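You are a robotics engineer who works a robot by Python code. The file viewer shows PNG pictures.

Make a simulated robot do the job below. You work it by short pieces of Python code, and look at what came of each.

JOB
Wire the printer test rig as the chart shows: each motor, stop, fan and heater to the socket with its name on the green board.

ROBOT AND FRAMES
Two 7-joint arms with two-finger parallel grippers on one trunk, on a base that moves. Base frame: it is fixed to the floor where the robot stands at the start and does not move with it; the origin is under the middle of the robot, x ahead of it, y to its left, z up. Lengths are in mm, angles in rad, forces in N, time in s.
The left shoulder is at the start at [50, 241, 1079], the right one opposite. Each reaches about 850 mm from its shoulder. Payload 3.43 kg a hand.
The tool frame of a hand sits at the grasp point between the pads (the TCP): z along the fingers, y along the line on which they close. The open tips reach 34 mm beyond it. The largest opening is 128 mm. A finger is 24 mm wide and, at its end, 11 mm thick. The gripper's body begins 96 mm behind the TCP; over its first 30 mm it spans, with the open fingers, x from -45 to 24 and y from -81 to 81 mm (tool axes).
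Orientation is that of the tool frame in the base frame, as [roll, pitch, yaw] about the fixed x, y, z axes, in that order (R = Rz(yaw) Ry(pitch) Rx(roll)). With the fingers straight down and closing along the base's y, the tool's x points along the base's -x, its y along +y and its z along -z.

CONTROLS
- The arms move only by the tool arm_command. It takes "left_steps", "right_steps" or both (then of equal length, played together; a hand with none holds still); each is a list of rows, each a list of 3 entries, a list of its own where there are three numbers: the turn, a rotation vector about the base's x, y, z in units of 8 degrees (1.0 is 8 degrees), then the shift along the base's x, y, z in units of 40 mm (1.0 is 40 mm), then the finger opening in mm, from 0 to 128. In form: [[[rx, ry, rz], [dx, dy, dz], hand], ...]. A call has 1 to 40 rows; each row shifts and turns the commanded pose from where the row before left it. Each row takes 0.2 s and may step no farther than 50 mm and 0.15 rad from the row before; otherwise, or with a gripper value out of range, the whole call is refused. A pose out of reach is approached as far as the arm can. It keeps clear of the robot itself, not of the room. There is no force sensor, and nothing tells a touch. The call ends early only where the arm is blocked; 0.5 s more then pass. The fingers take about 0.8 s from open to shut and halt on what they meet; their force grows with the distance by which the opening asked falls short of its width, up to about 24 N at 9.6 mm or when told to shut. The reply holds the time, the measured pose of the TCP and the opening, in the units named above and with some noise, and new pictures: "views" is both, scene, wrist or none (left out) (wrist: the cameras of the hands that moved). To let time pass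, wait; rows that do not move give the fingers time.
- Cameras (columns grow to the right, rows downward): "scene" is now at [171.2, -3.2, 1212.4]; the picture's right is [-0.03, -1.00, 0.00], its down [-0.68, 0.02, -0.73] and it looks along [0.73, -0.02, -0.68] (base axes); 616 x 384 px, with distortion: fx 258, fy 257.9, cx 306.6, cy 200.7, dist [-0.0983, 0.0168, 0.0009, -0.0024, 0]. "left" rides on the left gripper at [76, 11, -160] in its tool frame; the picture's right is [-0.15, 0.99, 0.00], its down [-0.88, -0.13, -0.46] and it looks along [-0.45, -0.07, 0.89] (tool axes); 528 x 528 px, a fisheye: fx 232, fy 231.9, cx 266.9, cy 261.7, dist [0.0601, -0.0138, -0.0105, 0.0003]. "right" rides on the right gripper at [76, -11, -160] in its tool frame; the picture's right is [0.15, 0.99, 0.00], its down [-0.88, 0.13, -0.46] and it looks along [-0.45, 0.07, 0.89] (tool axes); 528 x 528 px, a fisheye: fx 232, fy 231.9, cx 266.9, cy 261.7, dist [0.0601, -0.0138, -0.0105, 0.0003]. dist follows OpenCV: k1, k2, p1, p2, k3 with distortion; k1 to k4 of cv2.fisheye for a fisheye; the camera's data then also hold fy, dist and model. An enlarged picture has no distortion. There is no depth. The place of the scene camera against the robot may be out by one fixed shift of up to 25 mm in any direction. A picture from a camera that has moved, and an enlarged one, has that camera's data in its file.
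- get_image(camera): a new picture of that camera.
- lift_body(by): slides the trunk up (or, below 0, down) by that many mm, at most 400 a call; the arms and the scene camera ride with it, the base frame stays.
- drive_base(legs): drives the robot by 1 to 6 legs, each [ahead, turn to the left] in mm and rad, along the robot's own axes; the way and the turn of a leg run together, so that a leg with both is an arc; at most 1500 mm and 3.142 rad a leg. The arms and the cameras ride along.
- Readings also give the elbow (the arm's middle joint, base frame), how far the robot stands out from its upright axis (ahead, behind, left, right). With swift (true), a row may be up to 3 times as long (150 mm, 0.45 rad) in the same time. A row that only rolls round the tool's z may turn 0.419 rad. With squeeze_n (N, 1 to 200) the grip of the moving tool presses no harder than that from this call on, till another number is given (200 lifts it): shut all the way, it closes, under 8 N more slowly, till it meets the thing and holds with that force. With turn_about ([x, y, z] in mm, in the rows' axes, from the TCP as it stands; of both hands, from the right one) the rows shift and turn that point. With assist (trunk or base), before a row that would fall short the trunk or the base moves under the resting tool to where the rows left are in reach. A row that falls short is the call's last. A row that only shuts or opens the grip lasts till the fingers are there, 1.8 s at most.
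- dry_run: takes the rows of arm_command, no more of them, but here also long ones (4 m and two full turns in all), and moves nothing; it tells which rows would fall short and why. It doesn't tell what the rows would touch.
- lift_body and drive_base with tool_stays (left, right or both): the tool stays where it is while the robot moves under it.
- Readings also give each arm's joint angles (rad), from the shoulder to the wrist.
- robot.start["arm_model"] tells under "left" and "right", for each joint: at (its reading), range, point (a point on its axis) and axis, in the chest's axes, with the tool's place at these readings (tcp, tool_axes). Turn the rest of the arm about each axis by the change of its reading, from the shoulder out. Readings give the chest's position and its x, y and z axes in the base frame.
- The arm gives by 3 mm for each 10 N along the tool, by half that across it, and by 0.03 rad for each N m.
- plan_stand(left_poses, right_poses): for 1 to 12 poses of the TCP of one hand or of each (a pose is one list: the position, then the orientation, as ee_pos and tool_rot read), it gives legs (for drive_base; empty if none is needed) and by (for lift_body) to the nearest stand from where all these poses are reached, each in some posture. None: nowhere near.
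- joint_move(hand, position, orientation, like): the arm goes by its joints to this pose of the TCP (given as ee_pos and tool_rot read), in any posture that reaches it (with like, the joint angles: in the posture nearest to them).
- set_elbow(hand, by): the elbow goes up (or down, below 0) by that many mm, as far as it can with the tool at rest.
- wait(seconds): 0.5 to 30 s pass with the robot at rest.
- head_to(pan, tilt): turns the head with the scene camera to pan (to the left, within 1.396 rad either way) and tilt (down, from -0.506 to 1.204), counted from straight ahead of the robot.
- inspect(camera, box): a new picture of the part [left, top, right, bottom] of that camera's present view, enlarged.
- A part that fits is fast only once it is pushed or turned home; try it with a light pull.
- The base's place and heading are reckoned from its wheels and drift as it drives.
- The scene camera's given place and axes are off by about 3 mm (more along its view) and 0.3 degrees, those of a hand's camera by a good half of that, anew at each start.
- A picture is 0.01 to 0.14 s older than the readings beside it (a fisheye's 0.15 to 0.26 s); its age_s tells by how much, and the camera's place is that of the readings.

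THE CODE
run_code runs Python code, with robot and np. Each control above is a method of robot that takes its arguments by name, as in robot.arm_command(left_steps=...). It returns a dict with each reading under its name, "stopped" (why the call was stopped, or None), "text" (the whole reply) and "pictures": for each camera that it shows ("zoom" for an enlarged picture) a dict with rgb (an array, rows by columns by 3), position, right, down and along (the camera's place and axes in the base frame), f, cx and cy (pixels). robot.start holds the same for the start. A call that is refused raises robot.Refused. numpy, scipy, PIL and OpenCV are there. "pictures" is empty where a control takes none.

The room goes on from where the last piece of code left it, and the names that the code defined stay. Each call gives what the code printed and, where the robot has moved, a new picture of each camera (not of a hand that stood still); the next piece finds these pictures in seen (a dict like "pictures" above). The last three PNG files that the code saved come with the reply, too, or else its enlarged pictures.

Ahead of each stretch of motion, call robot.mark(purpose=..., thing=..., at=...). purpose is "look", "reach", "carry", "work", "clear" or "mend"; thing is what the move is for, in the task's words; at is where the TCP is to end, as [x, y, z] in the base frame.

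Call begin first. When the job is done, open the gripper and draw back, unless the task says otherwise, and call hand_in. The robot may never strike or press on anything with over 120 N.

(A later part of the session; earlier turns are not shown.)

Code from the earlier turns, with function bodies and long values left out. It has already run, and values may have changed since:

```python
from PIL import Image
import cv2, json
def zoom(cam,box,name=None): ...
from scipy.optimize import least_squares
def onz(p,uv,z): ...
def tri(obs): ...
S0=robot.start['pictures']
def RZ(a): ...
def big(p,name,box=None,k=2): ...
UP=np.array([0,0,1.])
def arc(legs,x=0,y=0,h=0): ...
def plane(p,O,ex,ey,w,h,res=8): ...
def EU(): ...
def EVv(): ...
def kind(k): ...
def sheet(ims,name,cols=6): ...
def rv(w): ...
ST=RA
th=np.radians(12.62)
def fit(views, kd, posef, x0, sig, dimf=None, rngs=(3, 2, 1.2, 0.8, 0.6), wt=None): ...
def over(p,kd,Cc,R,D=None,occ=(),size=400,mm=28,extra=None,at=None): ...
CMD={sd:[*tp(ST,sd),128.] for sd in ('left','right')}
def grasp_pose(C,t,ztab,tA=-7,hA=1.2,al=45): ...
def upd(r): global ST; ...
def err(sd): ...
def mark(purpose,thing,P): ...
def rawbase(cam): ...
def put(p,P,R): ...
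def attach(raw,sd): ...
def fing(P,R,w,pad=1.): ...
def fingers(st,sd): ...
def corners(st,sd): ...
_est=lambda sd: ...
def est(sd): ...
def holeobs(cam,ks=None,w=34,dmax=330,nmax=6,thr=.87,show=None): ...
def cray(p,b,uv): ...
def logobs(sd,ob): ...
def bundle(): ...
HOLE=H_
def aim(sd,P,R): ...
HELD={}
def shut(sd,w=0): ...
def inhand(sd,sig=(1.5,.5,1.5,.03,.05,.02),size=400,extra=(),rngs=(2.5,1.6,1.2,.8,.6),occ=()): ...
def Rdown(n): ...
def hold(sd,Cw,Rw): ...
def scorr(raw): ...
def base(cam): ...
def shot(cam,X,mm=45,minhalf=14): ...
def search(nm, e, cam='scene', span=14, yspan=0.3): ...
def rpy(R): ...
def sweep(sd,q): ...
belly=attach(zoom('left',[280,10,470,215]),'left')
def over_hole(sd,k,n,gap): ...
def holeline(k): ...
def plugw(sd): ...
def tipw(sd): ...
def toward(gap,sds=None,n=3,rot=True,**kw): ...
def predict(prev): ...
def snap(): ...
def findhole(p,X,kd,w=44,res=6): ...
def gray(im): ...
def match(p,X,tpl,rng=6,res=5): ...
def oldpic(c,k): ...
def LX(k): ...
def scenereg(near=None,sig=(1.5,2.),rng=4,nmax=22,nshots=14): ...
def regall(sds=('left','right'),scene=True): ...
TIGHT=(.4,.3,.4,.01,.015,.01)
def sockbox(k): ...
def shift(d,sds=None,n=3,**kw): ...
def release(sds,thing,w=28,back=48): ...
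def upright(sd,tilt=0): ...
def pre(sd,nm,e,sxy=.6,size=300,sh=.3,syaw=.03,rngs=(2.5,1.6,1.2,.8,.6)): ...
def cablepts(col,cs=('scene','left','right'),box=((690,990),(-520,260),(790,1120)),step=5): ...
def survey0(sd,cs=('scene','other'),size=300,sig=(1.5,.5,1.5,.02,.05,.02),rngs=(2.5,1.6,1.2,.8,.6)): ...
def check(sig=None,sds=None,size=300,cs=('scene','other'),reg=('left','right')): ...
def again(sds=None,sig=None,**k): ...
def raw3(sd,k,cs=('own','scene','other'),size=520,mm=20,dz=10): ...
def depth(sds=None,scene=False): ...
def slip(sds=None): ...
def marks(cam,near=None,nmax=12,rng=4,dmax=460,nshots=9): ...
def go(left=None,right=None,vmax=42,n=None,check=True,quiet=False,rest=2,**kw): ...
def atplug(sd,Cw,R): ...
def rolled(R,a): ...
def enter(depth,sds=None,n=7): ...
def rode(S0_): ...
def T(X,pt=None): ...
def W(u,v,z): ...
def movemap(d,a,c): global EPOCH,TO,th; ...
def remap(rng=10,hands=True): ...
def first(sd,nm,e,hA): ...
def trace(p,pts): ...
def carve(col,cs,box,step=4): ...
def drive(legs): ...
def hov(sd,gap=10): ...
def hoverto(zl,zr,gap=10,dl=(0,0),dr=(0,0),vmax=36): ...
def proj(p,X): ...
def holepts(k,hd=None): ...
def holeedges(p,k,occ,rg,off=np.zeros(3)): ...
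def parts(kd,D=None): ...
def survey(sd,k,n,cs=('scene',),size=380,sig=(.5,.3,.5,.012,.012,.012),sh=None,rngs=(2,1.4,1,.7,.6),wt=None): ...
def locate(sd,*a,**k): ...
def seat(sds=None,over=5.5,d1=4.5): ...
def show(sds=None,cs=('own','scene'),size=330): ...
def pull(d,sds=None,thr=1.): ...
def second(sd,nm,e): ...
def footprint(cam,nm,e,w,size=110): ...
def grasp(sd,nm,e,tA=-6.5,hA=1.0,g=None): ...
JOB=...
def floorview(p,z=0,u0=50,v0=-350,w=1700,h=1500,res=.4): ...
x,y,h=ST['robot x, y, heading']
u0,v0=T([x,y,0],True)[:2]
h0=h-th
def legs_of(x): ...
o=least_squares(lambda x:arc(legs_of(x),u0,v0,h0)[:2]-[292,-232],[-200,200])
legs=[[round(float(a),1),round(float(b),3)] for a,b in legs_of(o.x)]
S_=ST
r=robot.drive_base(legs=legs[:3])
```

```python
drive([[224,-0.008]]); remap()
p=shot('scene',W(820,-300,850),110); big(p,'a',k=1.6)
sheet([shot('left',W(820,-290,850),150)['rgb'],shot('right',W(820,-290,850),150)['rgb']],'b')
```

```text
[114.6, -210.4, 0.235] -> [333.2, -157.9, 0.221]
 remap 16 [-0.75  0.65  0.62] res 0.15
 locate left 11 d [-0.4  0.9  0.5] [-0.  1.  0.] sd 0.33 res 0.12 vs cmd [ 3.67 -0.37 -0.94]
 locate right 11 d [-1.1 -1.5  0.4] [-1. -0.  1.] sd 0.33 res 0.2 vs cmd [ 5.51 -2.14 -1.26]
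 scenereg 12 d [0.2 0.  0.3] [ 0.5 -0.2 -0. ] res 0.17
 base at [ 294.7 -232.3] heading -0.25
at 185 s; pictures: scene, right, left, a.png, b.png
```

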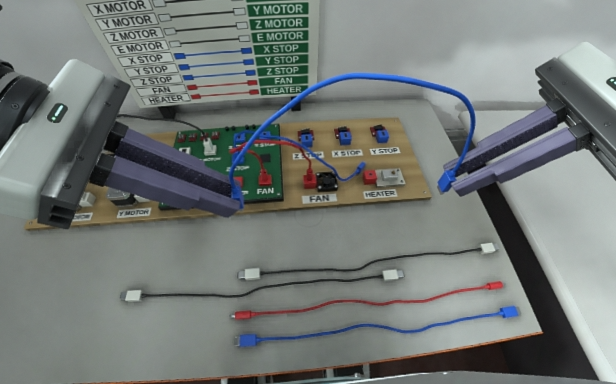

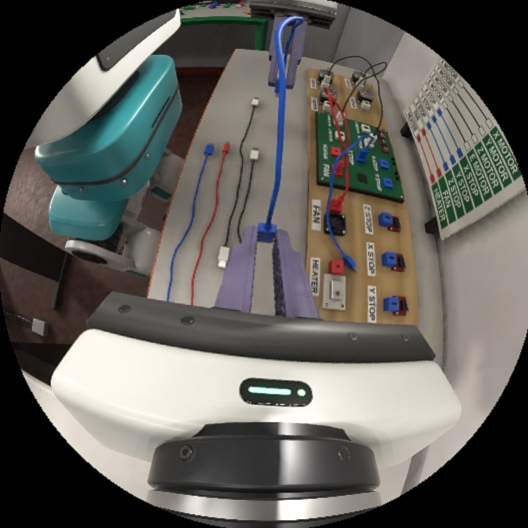

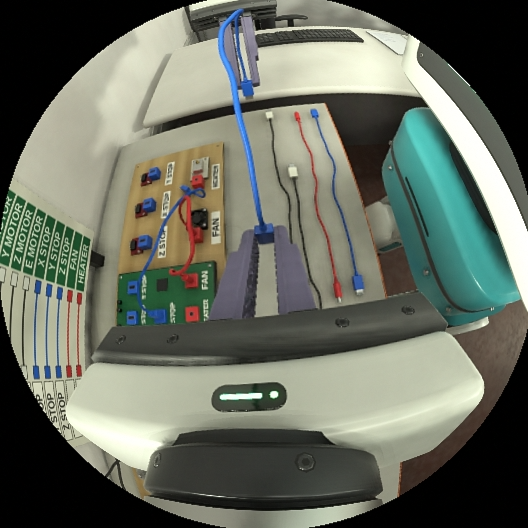

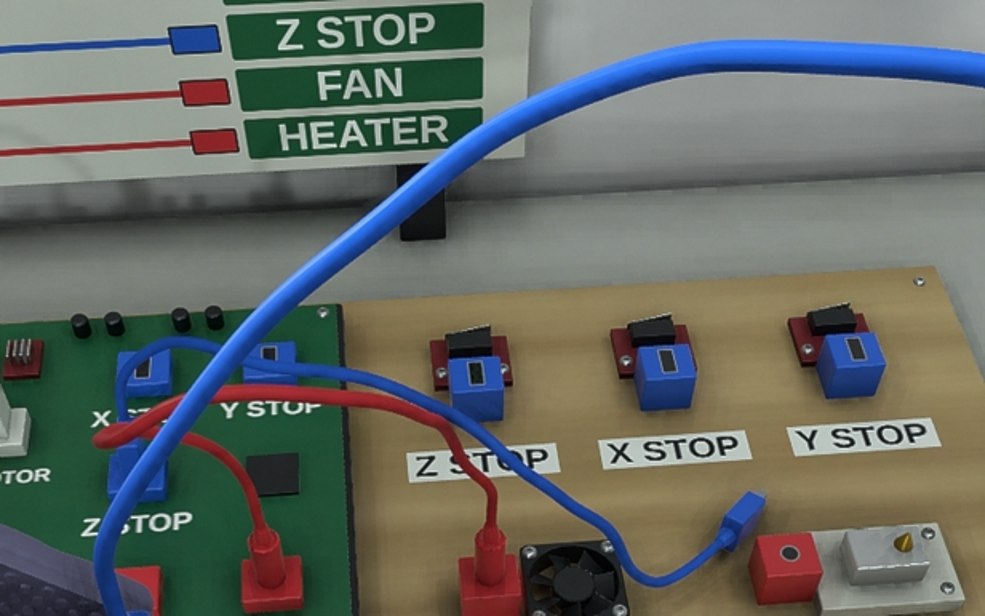

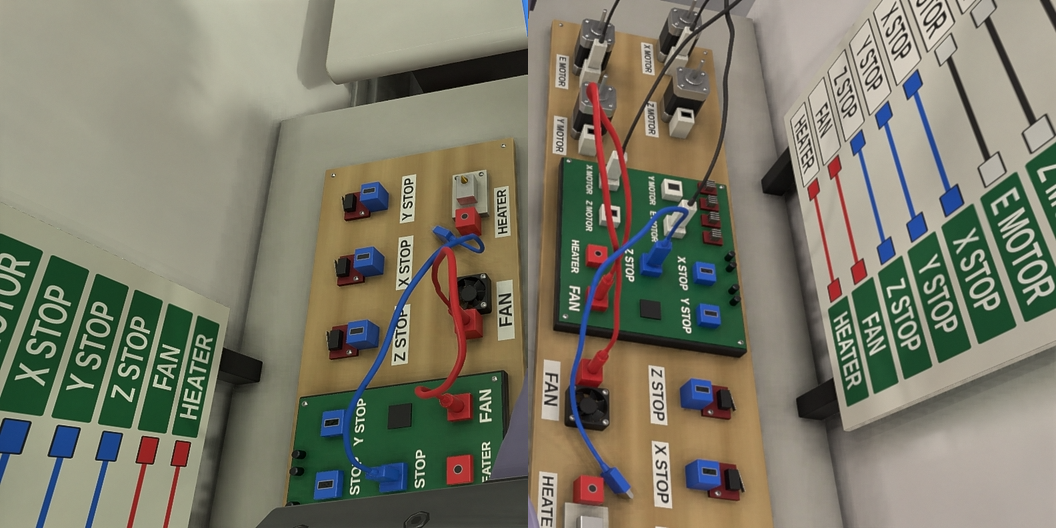

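```python
def seated(ks,cs=('scene',),size=260):
    ims=[]
    for k in ks:
        kd=kind(k); C0=HOLE[k]+UP*12; R0=Rdown(1); oc=fingers(ST,'left')+fingers(ST,'right')+[np.array([HOLE[k]+a*14*EU()+b*14*EVv()+c*UP for a in(-1,1) for b in(-1,1) for c in(5,-18)])]
        vs=[(shot(c,C0,32),oc) for c in cs]; pf=lambda x,p:(C0+UP*x[0]+x[1]*EU()+x[2]*EVv(),R0)
        try:
            x,s_,rms=fit(vs,kd,pf,np.zeros(3),[3,.2,.2],rngs=(3,2,1.2,.8,.6)); print(k,'gap %.2f +-%.2f'%(x[0],s_[0]),end=' | ')
        except Exception: x=np.zeros(3); print(k,'?',end=' | ')
        for p,_ in vs:
            im=over(p,kd,*pf(x,p),occ=oc,size=size,mm=26,at=C0-UP*3); cv2.putText(im,k,(4,14),0,.5,(255,255,0)); ims.append(im)
    print(); return ims
sheet(seated(['bF','pF','bZS','bE','bX'],('scene','right'),size=240),'a',cols=6)
def skel(col,box,cs=('scene','left','right'),step=3):
    ps=[shot(c,W(*[np.mean(b) for b in box]),190) for c in cs]; G=carve(col,ps,box,step)
    from scipy.cluster.hierarchy import fcluster,linkage
    if len(G)<3: return G
    G=G[::max(1,len(G)//1500)]; L=fcluster(linkage(G,'average'),18,'distance'); return np.array([G[L==i].mean(0) for i in np.unique(L)])
for col in 'RB':
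    S_=skel(col,((700,920),(-430,-120),(790,1010))); print(col,S_[np.argsort(-S_[:,1])].round().astype(int).tolist())
X=W(790,-400,780); sheet([shot(c,X,45)['rgb'][:385] for c in('scene','left','right')],'b',cols=3)
```

```text
bF gap 1.11 +-0.25 | pF gap -0.55 +-0.31 | bZS gap 0.72 +-0.21 | bE gap 1.36 +-0.13 | bX gap 1.32 +-0.18 | 
R [[755, -160, 794], [708, -182, 919], [724, -186, 905], [739, -196, 883], [753, -206, 851], [738, -206, 821], [759, -208, 826], [758, -210, 800], [737, -214, 839], [704, -261, 927], [713, -275, 904], [729, -278, 885], [745, -286, 847], [727, -287, 868], [751, -294, 829], [750, -295, 798], [746, -411, 793]]
B [[790, -155, 815], [818, -156, 816], [812, -157, 796], [868, -159, 794], [805, -168, 855], [799, -184, 868], [855, -190, 805], [848, -197, 818], [783, -199, 880], [836, -202, 830], [791, -210, 860], [868, -213, 794], [764, -229, 898], [770, -240, 876], [749, -244, 896], [761, -257, 878], [711, -294, 895], [851, -299, 791], [712, -307, 877], [748, -376, 790], [853, -380, 791]]
at 185 s; pictures: a.png, b.png
```

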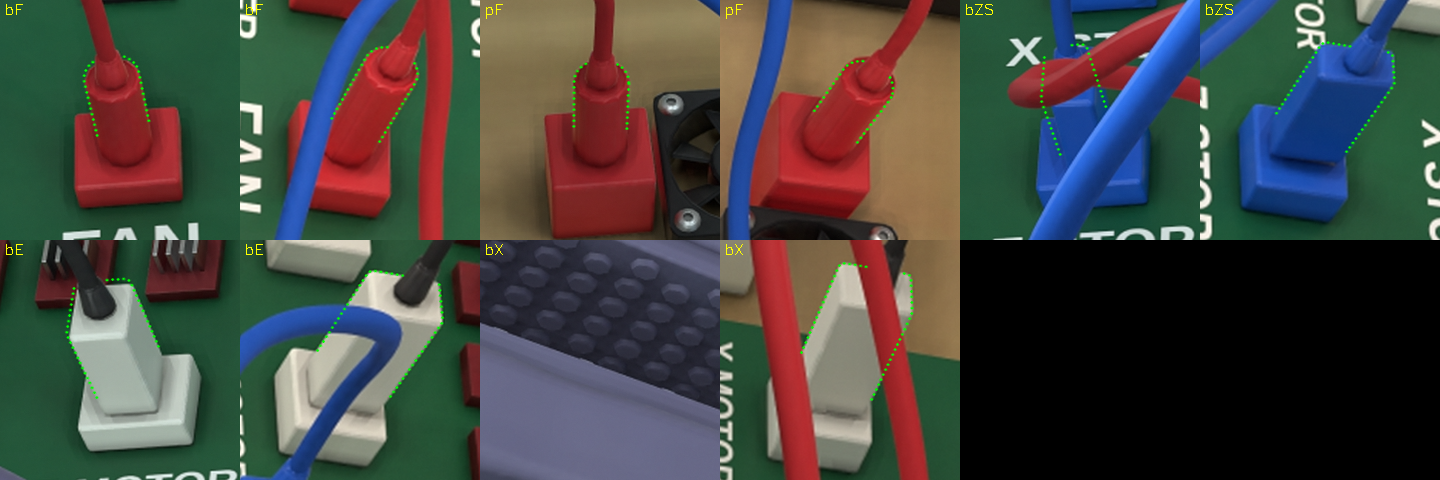

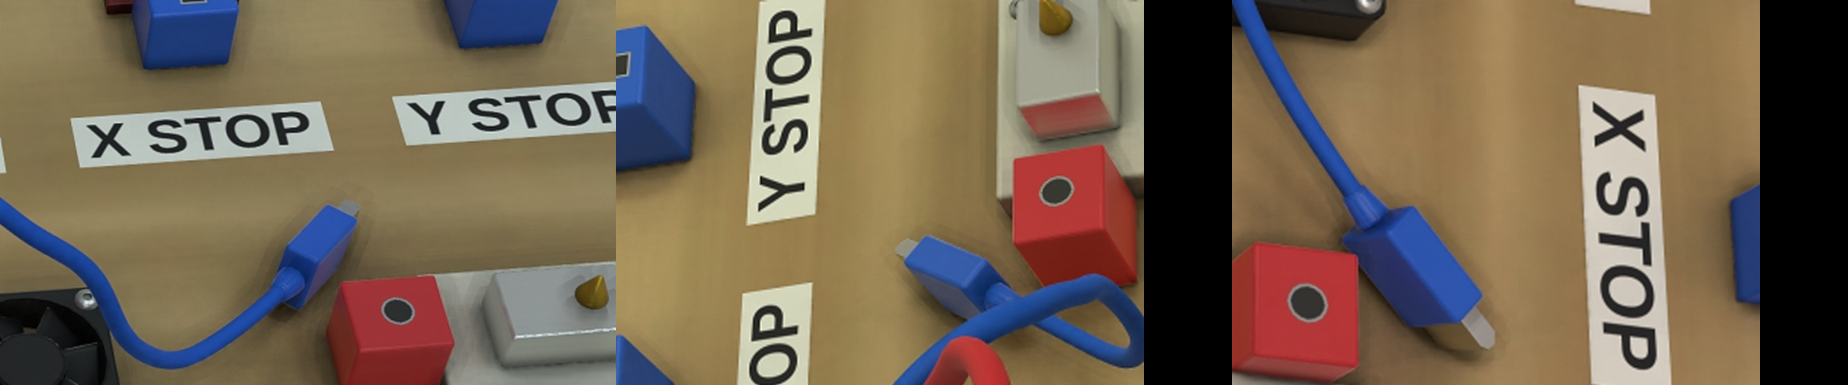

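```python
regall()
sheet(survey0('left',cs=('scene','other'),size=260,sig=(.8,.4,.8,.02,.02,.02))+survey0('right',cs=('scene','other'),size=260,sig=(.8,.4,.8,.02,.02,.02)),'a',cols=6)
sheet(seated(['bF','pF','bZS','bE','bX'],('scene','right'),size=260),'b',cols=5)
```

```text
locate left 11 d [0.2 1.  0.4] [-0.  1.  0.] sd 0.31 res 0.12 vs cmd [ 4.26 -0.19 -1.05]
 locate right 11 d [-0.5 -1.2  0.3] [-1. -0.  1.] sd 0.31 res 0.2 vs cmd [ 6.14 -1.79 -1.37]
 scenereg 16 d [ 0.3 -0.6  0.7] [1.1 0.4 0.9] res 0.13
  left in hand [-0.6 -0.   0.4] [ 0.1 -0.2  0. ] sd [0.26 0.13 0.14] rms 0.1
  right in hand [ 0.9 -0.2 -1.4] [-0.5 -0.  -0.4] sd [0.26 0.13 0.14] rms 0.1
bF gap 0.36 +-0.20 | pF gap -0.48 +-0.23 | bZS gap -0.02 +-0.21 | bE gap 0.66 +-0.14 | bX gap 0.58 +-0.18 |
at 185 s; pictures: a.png, b.png
```

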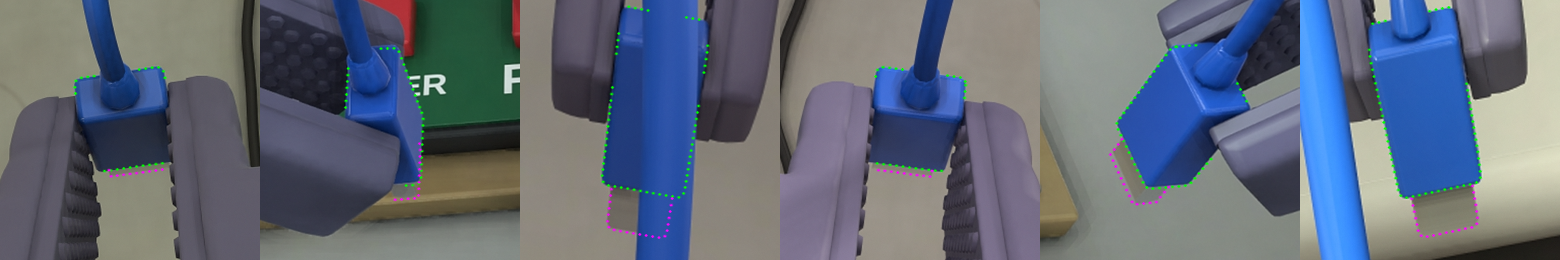

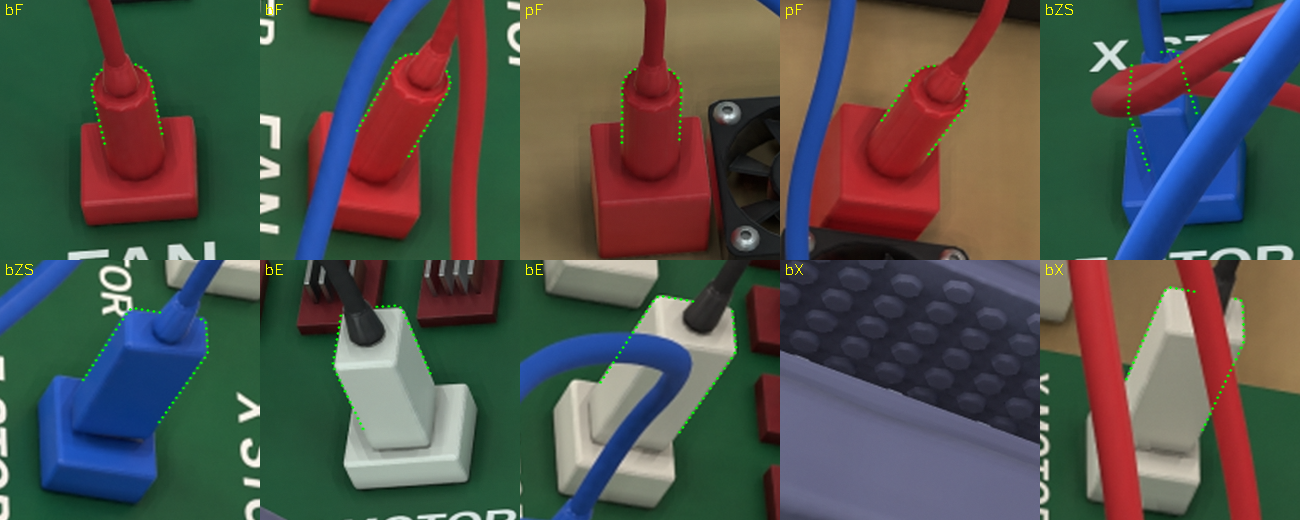

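```python
def hoverto(zl,zr,gap=10,dl=(0,0),dr=(0,0),vmax=38,prel=None,prer=None):
    wp={}
    for sd,z,d,pr in(('left',zl,dl,prel),('right',zr,dr,prer)):
        if z is None: continue
        Rd=Rdown(JOB[sd][1]); P,R=hov(sd,gap); u,v,_=T(HOLE[JOB[sd][0]])
        wp[sd]=([(.45,*aim(sd,*hold(sd,W(*pr),Rd)),0)] if pr else [])+[(1.2,*aim(sd,*hold(sd,W(u+d[0],v+d[1],z),Rd)),0),(2.1,P+UP*18,R,0),(2.5,P,R,0)]
    return go(**wp,vmax=vmax)
mark('carry','Y stop lead (blue)',over_hole('right','pYS',-1,10)[0])
if hoverto(945,920,dl=(-18,0),dr=(-18,0),prel=(685,-203,972),prer=(685,-455,950)):
    regall(); sheet(survey('left','bYS',1,cs=('scene','other'),size=300)+survey('right','pYS',-1,cs=('scene','other'),size=300),'a',cols=3)
```

```text
22 rows
left at [ 877.1 -181.   836.3] err [ 3.31 -1.2  -0.27] mrad [-6. -5.  4.] w 14.8 q [ 1.55  0.51 -1.79  1.14 -0.72  0.97 -1.27] chest z 1076.0
right at [ 861.3 -498.3  835.1] err [ 4.84 -0.54 -1.42] mrad [ 0.  1. -5.] w 15.0 q [ 1.52  0.85 -1.75  1.02 -0.68  1.3  -1.6 ] chest z 1076.0
 locate left 11 d [ 0.9  1.5 -0.2] [-1.  0.  0.] sd 0.19 res 0.25 vs cmd [ 3.98 -0.34 -1.59]
 locate right 12 d [ 1.1 -0.1  0.9] [-2.  1.  0.] sd 0.23 res 0.39 vs cmd [ 5.27 -1.47 -1.59]
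 scenereg 22 d [ 0.4 -0.4  0.5] [0.7 0.3 0.7] res 0.16
  left bYS tip-hole [-0.14 -0.27  9.92] tilt [-0.1 -0.2  0.6] | in hand [-0.9 -0.2  0.6] [-0.5 -0.2 -0.2] hand d [-0.13 -0.2   0.1 ] hole pts 18
  right pYS tip-hole [-1.11  0.58  9.64] tilt [ 0.  -0.1 -0.3] | in hand [ 1.  -0.1 -1.6] [-0.3  0.  -0.2] hand d [-0.31  0.14  0.01] hole pts 19
at 189 s; pictures: scene, right, left, a.png
```

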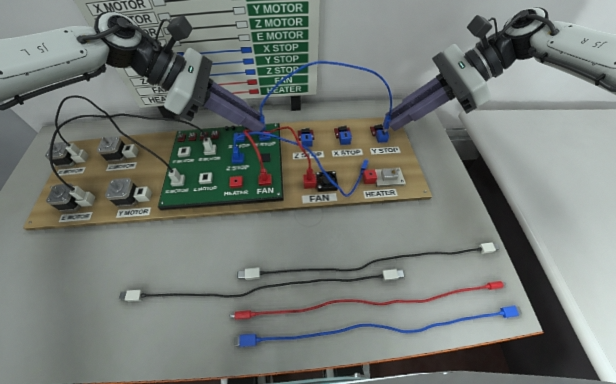

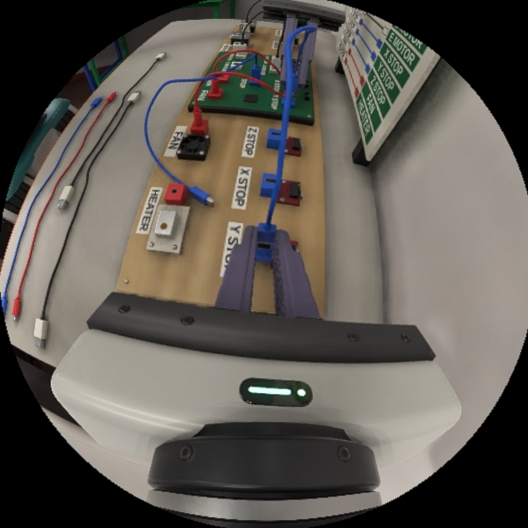

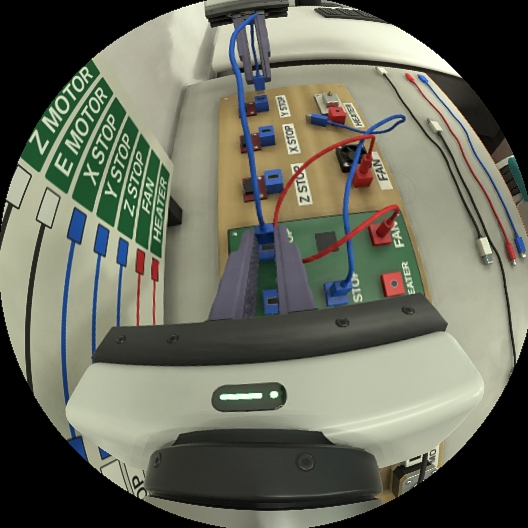

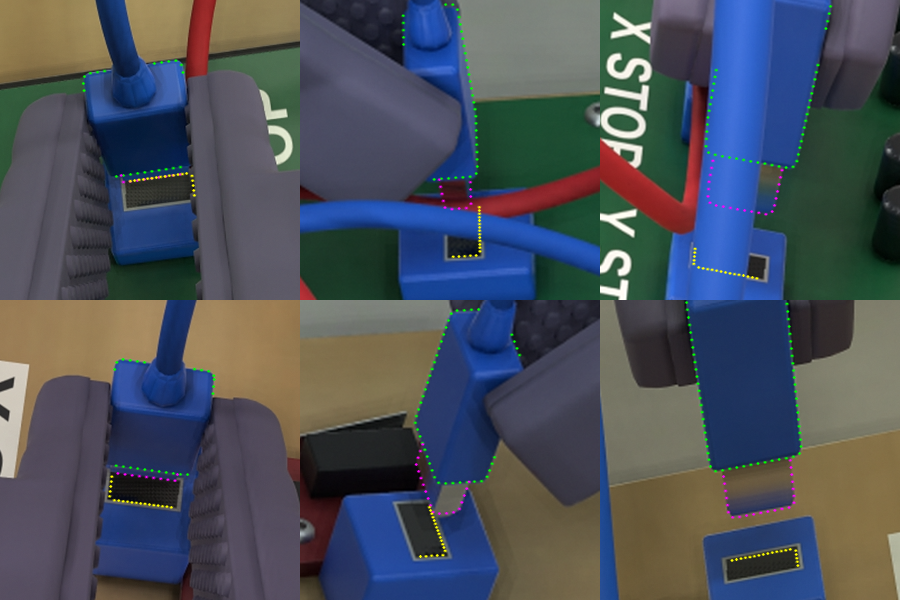

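```python
sheet(raw3('left','bYS',size=460,mm=45,dz=15),'a')
ps=[shot(c,W(860,-205,805),70) for c in('scene','left','right')]
G=carve('R',[ps[0],ps[2]],((820,890),(-270,-150),(778,850)),1.5)
for v in range(-270,-150,10):
    s_=G[(G[:,1]>=v)&(G[:,1]<v+10)]
    if len(s_): print(v,len(s_),np.median(s_,0),s_.min(0)[[0,2]],s_.max(0)[[0,2]])
print('corners',[T(c).round(1).tolist() for c in corners(ST,'left')])
```

```text
-270 129 [ 829.  -262.5  839.5] [820.  824.5] [851.5 847. ]
-260 264 [ 845.5 -255.   827.5] [827.5 814. ] [862. 841.]
-250 192 [ 856.  -246.   815.5] [839.5 808. ] [866.5 829. ]
-240 150 [ 862.  -235.5  808. ] [851.5 802. ] [868. 817.]
-230 90 [ 865.75 -226.5   800.5 ] [856. 796.] [869.5 808. ]
-220 34 [ 868.  -216.   797.5] [866.5 794.5] [869.5 800.5]
-210 16 [ 868.75 -208.5   799.  ] [868.  797.5] [869.5 802. ]
-200 146 [ 827.5 -192.   799. ] [820. 787.] [844.  848.5]
-190 443 [ 842.5 -184.5  794.5] [820. 778.] [871.  848.5]
-180 477 [ 847.  -177.   824.5] [820. 778.] [871.  848.5]
-170 1 [ 857.5 -169.5  812.5] [857.5 812.5] [857.5 812.5]
corners [[886.0, -212.9, 819.5], [869.4, -212.9, 819.4], [886.0, -196.4, 802.8], [869.4, -196.4, 802.8]]
at 189 s; pictures: a.png
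```

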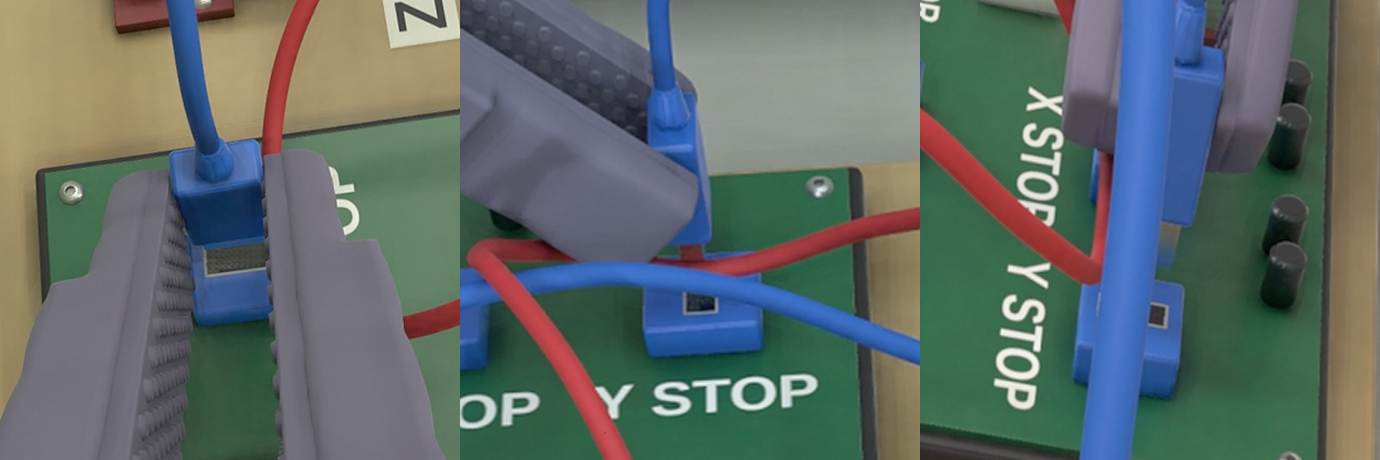

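```python
P,R,_=CMD['left']
mark('mend','fan lead caught under the left finger',P+EU()*20)
go(left=[(1,P+EU()*20,R,0)],n=3,rest=3)
Image.new('RGB',(8,8)).save('a.png')
```

```text
6 rows
left at [ 896.9 -182.2  836.1] err [ 3.15 -2.37 -0.47] mrad [-6. -5.  4.] w 14.8 q [ 1.53  0.44 -1.77  0.99 -0.71  1.04 -1.31] chest z 1076.0
at 190 s; pictures: scene, left, a.png
```

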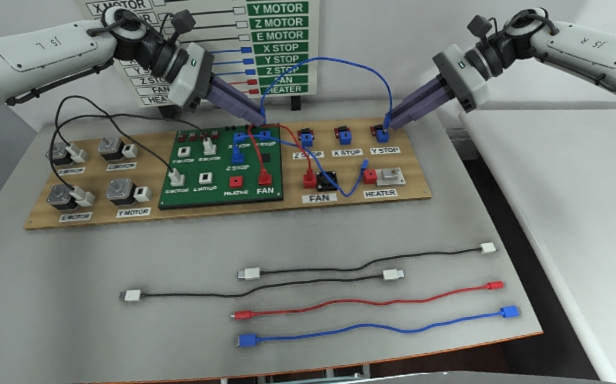

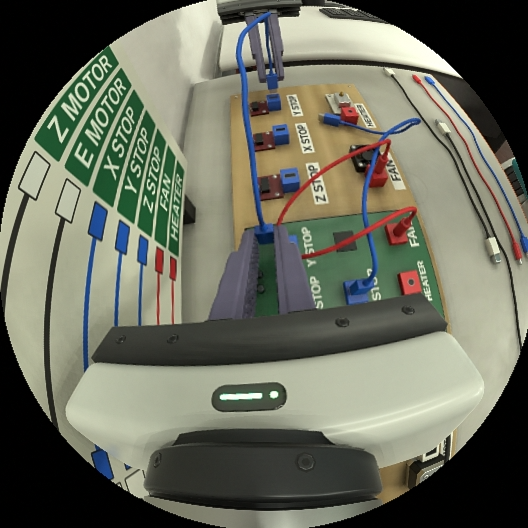

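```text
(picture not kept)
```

```python
regall()
def rawat(X,cs,size=460,mm=30):
    ims=[]
    for c in cs:
        p=shot(c,X,mm*1.2,minhalf=10); sc=p['f']/((X-p['position'])@p['along']); c_=proj(p,X); k_=size/(2*mm*sc)
        im=cv2.warpAffine(p['rgb'],np.array([[k_,0,size/2-k_*c_[0]],[0,k_,size/2-k_*c_[1]]]),(size,size),flags=cv2.INTER_CUBIC); ims.append((255*(im/255.)**.75).astype(np.uint8))
    return ims
sheet(rawat(W(888,-198,805),('left','scene','right'),mm=34),'a')
```

```text
locate left 14 d [ 1.2  1.  -0.3] [-1.  1.  0.] sd 0.13 res 0.22 vs cmd [ 3.75 -1.84 -1.59]
 locate right 12 d [0.7 0.1 0.5] [-2. -0. -0.] sd 0.23 res 0.32 vs cmd [ 5.03 -1.11 -1.57]
 scenereg 24 d [ 0.2 -0.4  0.5] [0.7 0.1 0.8] res 0.17
at 190 s; pictures: a.png
```

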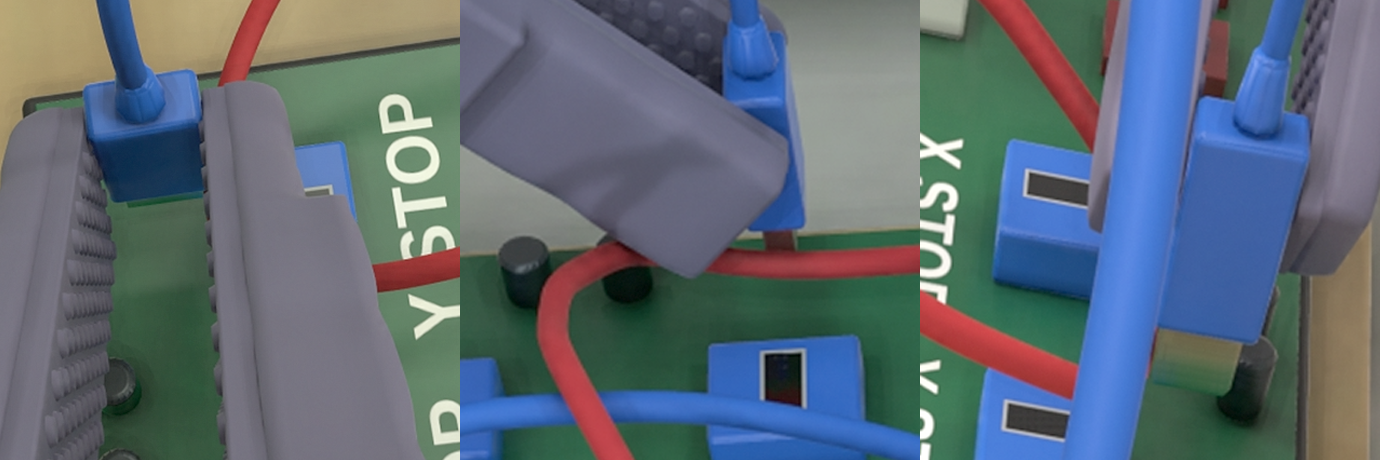

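```python
P,R,_=CMD['left']
mark('mend','fan lead caught under the left finger',P+UP*105)
go(left=[(1,P+UP*105,R,0)],n=6,rest=3)
Image.new('RGB',(8,8)).save('a.png')
```

```text
9 rows
left at [ 898.  -179.7  940.2] err [ 4.24  0.15 -1.37] mrad [-6. -5.  2.] w 14.8 q [ 1.72  0.45 -1.78  1.02 -0.66  1.15 -1.19] chest z 1076.4
at 193 s; pictures: scene, left, a.png
```

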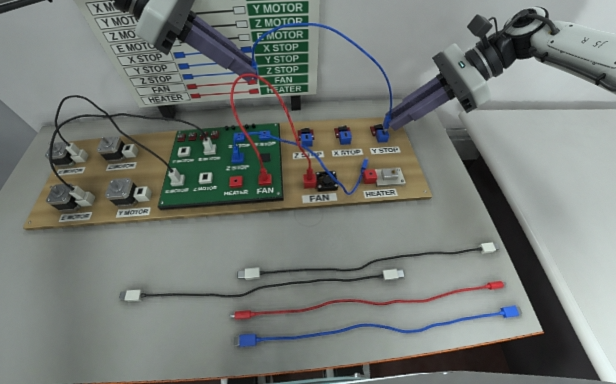

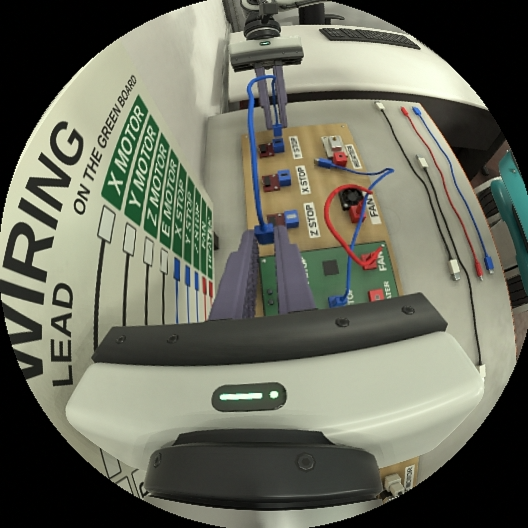

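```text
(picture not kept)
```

```python
S_=skel('R',((700,900),(-330,-120),(830,1010)),cs=('scene','left')); print(S_[np.argsort(-S_[:,1])].round().astype(int).tolist())
locate('left',near=est('left')[0]); P,R=hov('left',8)
mark('carry','Y stop lead (blue)',P)
go(left=[(1,P+UP*35+EU()*16,R,0),(1.6,P,R,0)],n=8)
regall(); sheet(survey('left','bYS',1,cs=('scene','other'),size=300,sig=TIGHT)+survey('right','pYS',-1,cs=('scene','other'),size=300,sig=TIGHT),'a',cols=3)
```

```text
[[756, -142, 982], [713, -144, 940], [823, -168, 944], [814, -175, 920], [806, -176, 905], [798, -181, 886], [838, -184, 936], [832, -188, 921], [797, -188, 860], [784, -190, 873], [744, -191, 966], [780, -196, 859], [792, -196, 838], [761, -198, 984], [725, -198, 948], [746, -202, 996], [771, -203, 840], [823, -206, 950], [839, -207, 915], [845, -210, 937], [708, -210, 930], [816, -212, 931], [759, -219, 985], [817, -221, 954], [734, -222, 988], [748, -223, 998], [827, -233, 936], [757, -238, 983], [822, -245, 922], [733, -246, 986], [823, -251, 908], [805, -257, 907], [718, -258, 974], [821, -259, 890], [729, -260, 958], [795, -264, 891], [703, -264, 962], [824, -264, 866], [708, -270, 937], [776, -274, 872], [819, -275, 840], [772, -279, 841], [759, -281, 853], [798, -283, 855], [710, -291, 938], [750, -292, 836], [710, -326, 936]]
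 locate left 8 d [0.4 0.6 0.4] [-0. -1.  1.] sd 0.31 res 0.14 vs cmd [ 4.15 -0.38 -1.92]
10 rows
left at [ 876.2 -180.8  834. ] err [ 2.1  -1.03 -1.15] mrad [ -8. -10.   7.] w 14.8 q [ 1.54  0.5  -1.78  1.13 -0.72  0.99 -1.28] chest z 1076.4
 locate left 12 d [ 1.5  0.9 -0.7] [-0.  0.  0.] sd 0.17 res 0.22 vs cmd [ 3.92 -0.64 -1.76]
 locate right 12 d [ 0.4 -0.   0.3] [-3. -0.  0.] sd 0.23 res 0.45 vs cmd [ 5.2  -1.21 -1.48]
 scenereg 22 d [ 0.2 -0.2  0.4] [ 0.6 -0.1  0.5] res 0.13
  left bYS tip-hole [ 0.01 -0.53  8.56] tilt [-0.1 -0.4  0.2] | in hand [-1.1 -0.3  0.5] [-0.6 -0.3 -0.3] hand d [-0.17 -0.16  0.13] hole pts 18
  right pYS tip-hole [-1.09  0.67  9.77] tilt [-0.1 -0.2 -0.3] | in hand [ 1.  -0.2 -1.5] [-0.3 -0.1 -0.2] hand d [-0.27  0.04  0.06] hole pts 19
at 195 s; pictures: scene, left, a.png
```

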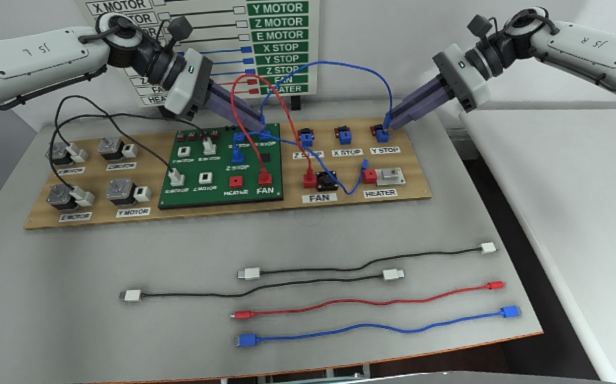

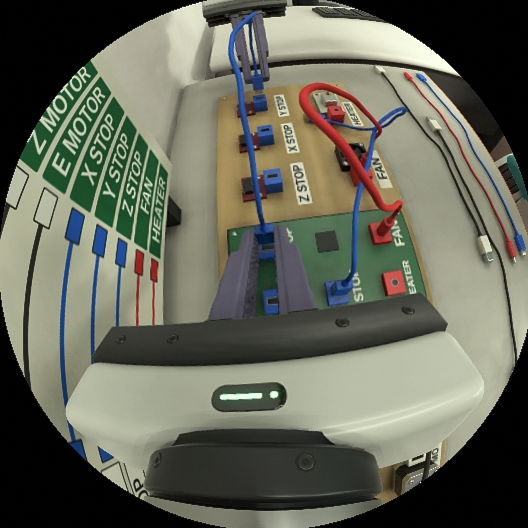

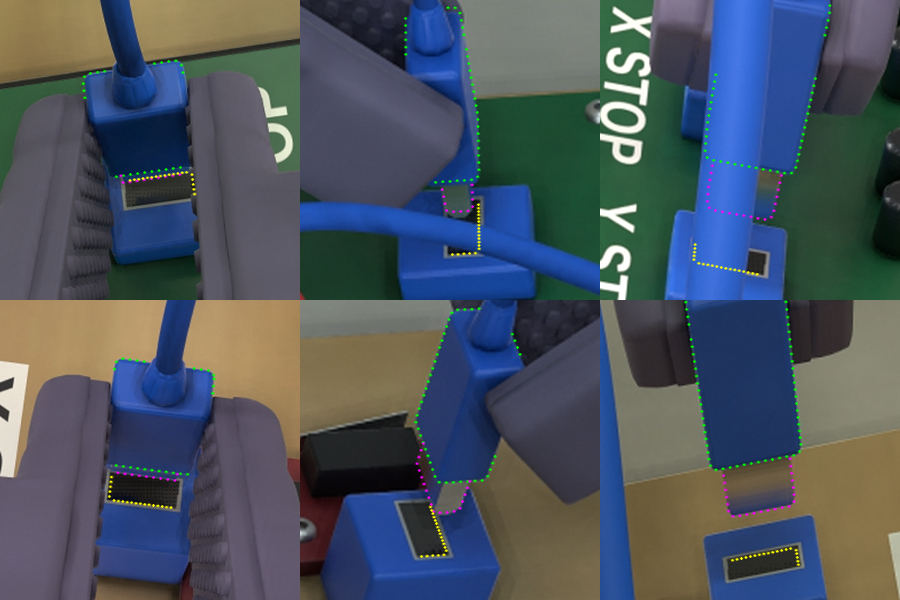

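```python
mark('work','Y stop lead, plugs into the Y STOP sockets',over_hole('right','pYS',-1,-9)[0])
seat(over=6); show(cs=('own','scene','other'),size=280)
```

```text
locate left 10 d [ 1.4  1.1 -0.9] [ 0. -2.  0.] sd 0.17 res 0.26 vs cmd [ 4.31 -0.55  0.55]
   left bYS tip-hole [ 0.44  0.09 -2.21] w 14.8
 locate right 12 d [ 1.3 -0.5  0.4] [-3. -1. -0.] sd 0.22 res 0.78 vs cmd [ 5.78 -0.8   1.09]
   right pYS tip-hole [ 0.71  0.55 -1.86] w 15.0
 locate left 8 d [ 1.4  0.9 -0.1] [-1. -2.  1.] sd 0.24 res 0.18 vs cmd [ 4.26 -0.4   4.3 ]
   left bYS tip-hole [ 0.52  0.06 -8.73] w 14.8
 locate right 13 d [ 0.9 -0.4  0.1] [-4. -0. -2.] sd 0.18 res 0.39 vs cmd [ 5.76 -1.27  4.2 ]
   right pYS tip-hole [ 0.46  0.42 -8.91] w 15.0
 scenereg 22 d [ 0.3 -0.2  0.4] [0.5 0.1 0.6] res 0.15
   left rear-face fit [ 0.32  0.06 -0.17] sd [0.2  0.09 0.08] depth 9.05
   right rear-face fit [ 0.24 -0.13 -0.05] sd [0.09 0.06 0.07] depth 9.15
at 199 s; pictures: scene, right, left, a.png
```

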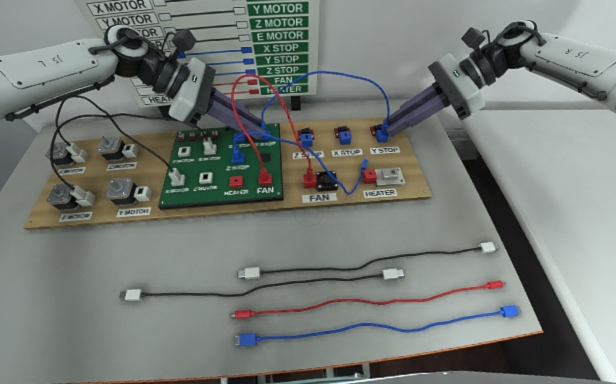

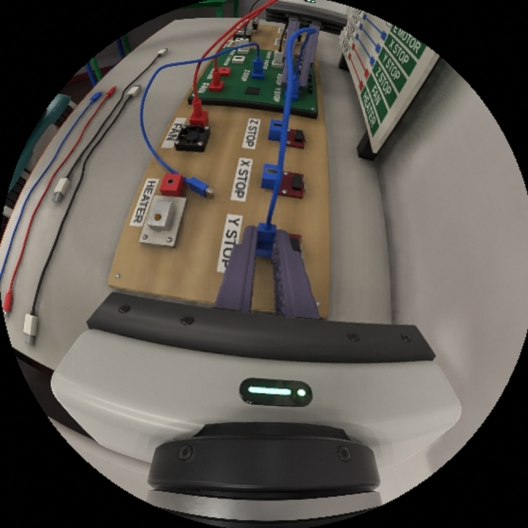

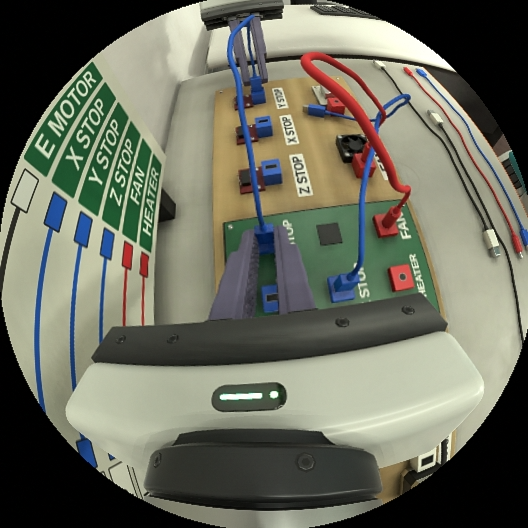

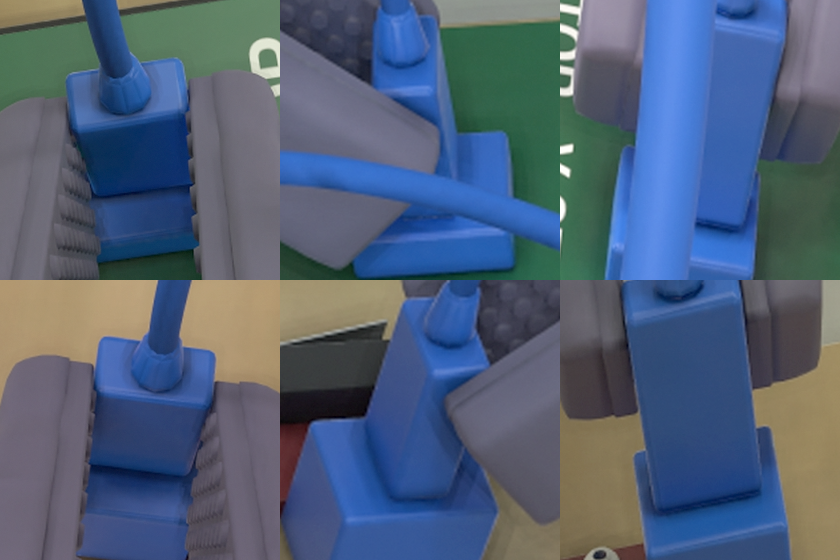

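```python
ok=pull(dict(left=7.7,right=7.7)); scenereg(W(800,-400,780))
X0=tri([(base('scene'),(365,164)),(base('right'),(198,186)),(base('left'),(316,110))]); print(T(X0[0]),X0[1])
X0=X0[0]; vs=[(shot(c,X0,34),[sockbox('pH')]) for c in('scene','right','left')]
def edgeR(yaw,pitch,roll): return RZ(th+yaw)@rv([0,pitch,0])@rv([roll,0,0])
best=None
for yaw in(-.25,-.5):
  for pitch in(0,.3):
    pf=lambda x,p:(x[:3],edgeR(*x[3:])); x,s_,rms=fit(vs,'B',pf,np.r_[X0,yaw,pitch,np.pi/2],[3,3,3,.2,.2,.2],rngs=(5,4,3,2,1.2,.8,.6)); print(T(x[:3]),np.degrees(x[3:]).round(1),round(rms,3))
sheet([over(p,'B',*pf(x,p),size=420,mm=30) for p,_ in vs],'a')
```

```text
locate left 8 d [ 0.7  0.7 -1.7] [-1. -1.  1.] sd 0.24 res 0.17 vs cmd [ 4.49 -0.95 -2.84]
   left bYS tip-hole [ 0.55  0.13 -8.59] w 14.8
 locate right 13 d [ 0.6 -0.5 -0.7] [-3.  3.  1.] sd 0.18 res 0.54 vs cmd [ 5.87 -0.74 -3.09]
   right pYS tip-hole [ 0.48  0.33 -8.94] w 15.0
moved {'left': 0.14, 'right': -0.03}
 scenereg 23 d [-0.  -0.5  0.2] [ 0.8 -0.7  1.1] res 0.17
[ 783.98 -410.06  770.68] [2.14 1.61 2.2 ]
[ 783.04 -409.91  768.97] [-25.6   0.1  90. ] 0.076
[ 783.04 -409.91  768.97] [-25.6   0.1  90. ] 0.082
[ 783.04 -409.91  768.97] [-25.6   0.1  90. ] 0.073
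[ 783.04 -409.91  768.97] [-25.6   0.1  90.1] 0.079
at 200 s; pictures: scene, a.png
```

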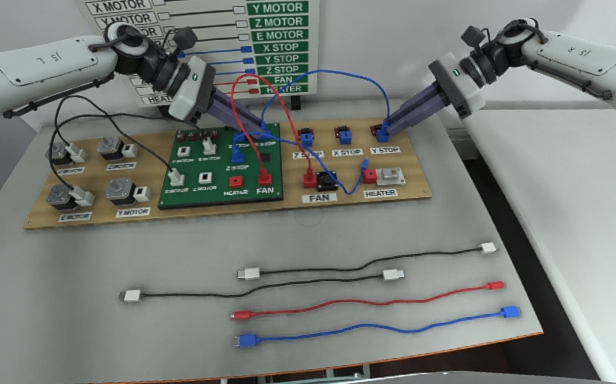

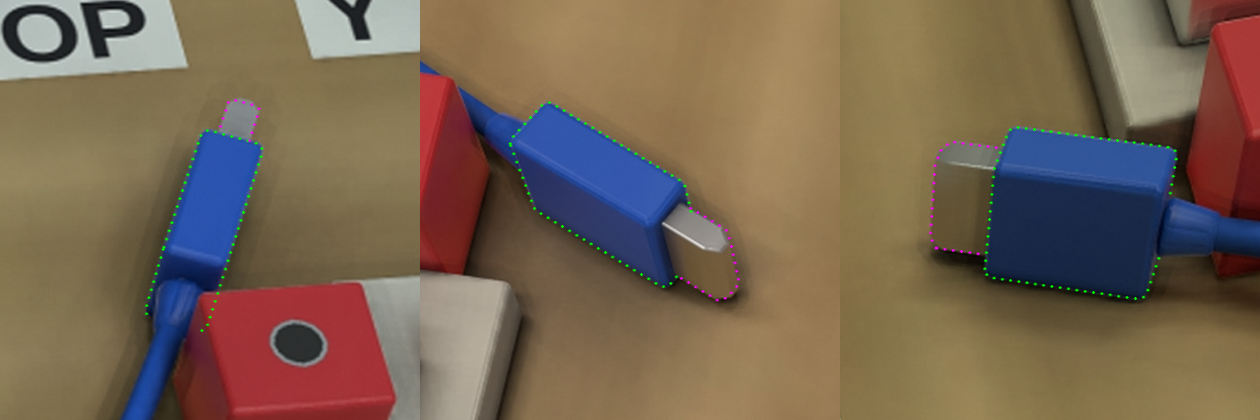

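```python
LC=x[:3].copy(); LY=th+x[3]
def edgegrasp(up=0,al=15):
    t=np.array([np.cos(LY),np.sin(LY),0]); P,R=grasp_pose(LC,t,761.3,tA=-4,hA=5,al=al); return P+UP*up,R
if ok:
    release(['left','right'],'Y stop lead',back=58)
    P,R,_=CMD['left']; Pr,Rr,_=CMD['right']; Pg,Rg=aim('right',*edgegrasp(26))
    mark('mend','Z stop lead, loose panel plug',edgegrasp()[0])
    ok=go(left=[(.8,P-R[:,2]*85+UP*15,R,28),(1.5,W(865,-60,1005),R,28),(2.6,W(700,-30,1005),R,28)],
          right=[(.8,W(775,-535,865),Rr,24),(2.0,Pg+UP*22-EU()*12-EVv()*12,Rg,17),(2.6,Pg,Rg,17)])
    if ok:
        locate('right',near=est('right')[0]); scenereg(W(800,-400,780))
        oc=fingers(ST,'right')+[sockbox('pH')]; vs=[(shot(c,LC,34),oc) for c in('right','scene')]
        pf=lambda x,p:(x[:3],edgeR(*x[3:])); x,s_,rms=fit(vs,'B',pf,np.r_[LC,LY-th,0,np.pi/2],[2,2,.2,.1,.02,.02]); print(T(x[:3]),np.degrees(x[3:]).round(1),round(rms,3))
        sheet([over(p,'B',*pf(x,p),occ=oc,size=400,mm=35) for p,_ in vs],'a')
```

```text
30 rows
left at [ 702.1  -31.3 1002.7] err [ 2.11 -1.27 -2.3 ] mrad [-3. -6.  2.] w 28.1 q [ 1.99  1.24 -1.78  1.87 -0.73  1.26 -1.  ] chest z 1077.6
right at [ 783.5 -408.5  830. ] err [ 5.62 -1.26  0.22] mrad [-1.  1. -7.] w 16.8 q [ 1.81  0.64 -1.93  1.88 -1.73  1.33 -1.43] chest z 1077.6
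 locate right 13 d [0.2 0.6 0.9] [-4. -0. -0.] sd 0.12 res 0.31 vs cmd [ 6.09 -0.9  -0.39]
 scenereg 22 d [ 0.3 -0.6  0.6] [1.2 0.2 0.8] res 0.15
[ 783.13 -409.87  769.  ] [-25.7   0.   90.1] 0.117
at 209 s; pictures: scene, right, left, a.png
```

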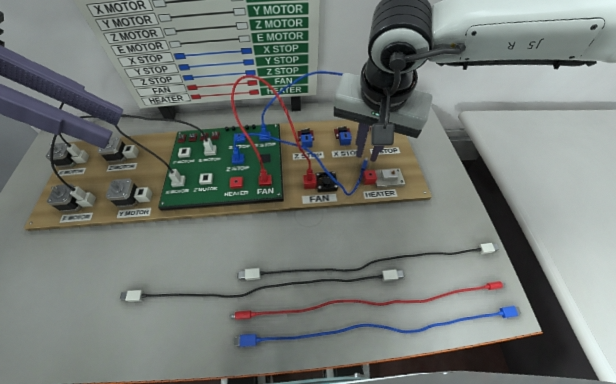

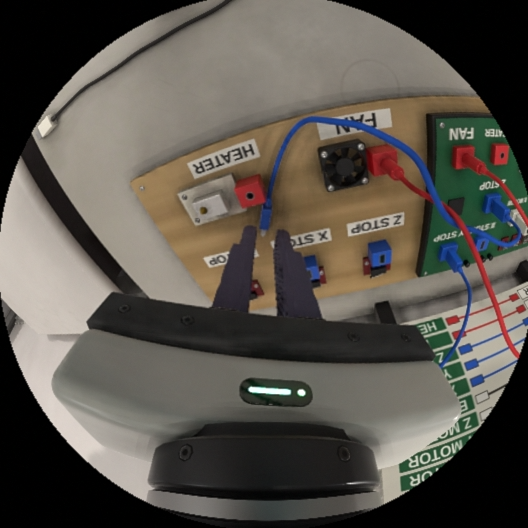

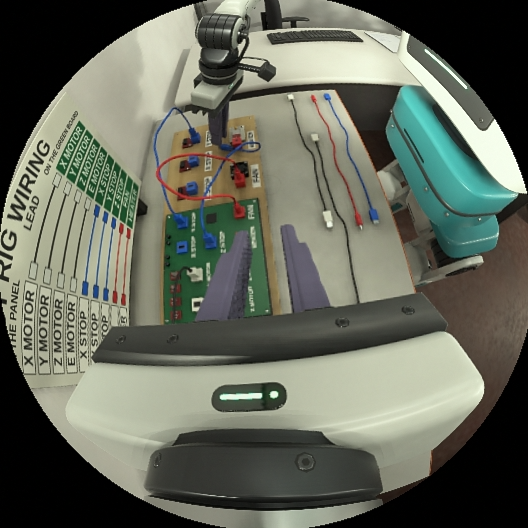

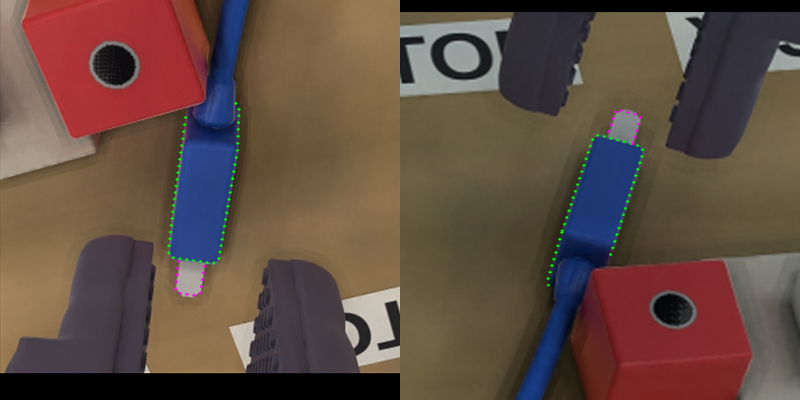

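```python
LC=x[:3].copy(); LY=th+x[3]; Rp=edgeR(x[3],0,np.pi/2)
P,R=edgegrasp(); Pc,Rc_=aim('right',P,R)
go(right=[(1,Pc+UP*7,Rc_,17),(1.8,Pc,Rc_,17)],n=4,quiet=True,rest=0); shut('right'); print(ST['right_gripper_width'],err('right'))
HELD['right']=dict(kd='B',C=R.T@(LC-P),R=R.T@Rp); HELD['right']['C0']=HELD['right']['C'].copy();HELD['right']['R0']=HELD['right']['R'].copy()
Rq=edgeR(np.radians(-12),0,np.pi/2+np.radians(44)); Cq=W(815,-408,780); Pq,Rq_=hold('right',Cq,Rq)
print('tool z',T(Rq_[:,2]))
fp=np.array([[a*12,b*y,z] for a in(-1,1) for b in(-1,1) for y,z in((8,34),(14,34),(19,31))])@Rq_.T+Pq; pp=parts('B')[0]@Rq.T+Cq
print('lowest finger',fp[:,2].min()-780,'plug',pp[:,2].min()-780)
dz=761.3+.8-min(fp[:,2].min(),pp[:,2].min()); Pq=Pq+UP*dz; print('plug low point',pp[:,2].min()+dz-761.3)
if 6.5<ST['right_gripper_width']<10:
    Pq,Rq_=aim('right',Pq,Rq_); P0,R0,_=CMD['right']; t=np.array([np.cos(LY),np.sin(LY),0])
    go(right=[(.4,P0+UP*10+t*10,R0,0),(1.5,Pq+UP*7,Rq_,0),(1.9,Pq,Rq_,0)])
    sheet(rawat(W(815,-408,770),('right','scene','left'),size=380,mm=35),'a')
```

```text
8.0 (array([5.48, 0.32, 3.76]), array([-0.06, -3.92, -4.71]))
tool z [ 0.39  0.6  -0.69]
lowest finger -13.056112102412726 plug -8.365717003996565
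plug low point 5.490395098416116
14 rows
right at [ 810.  -429.7  797.4] err [ 5.01 -0.43  0.54] mrad [ 8. -2. -5.] w 8.0 q [ 1.42  1.14 -1.76  1.83 -1.31  0.52 -2.39] chest z 1079.1
at 213 s; pictures: scene, right, a.png
```

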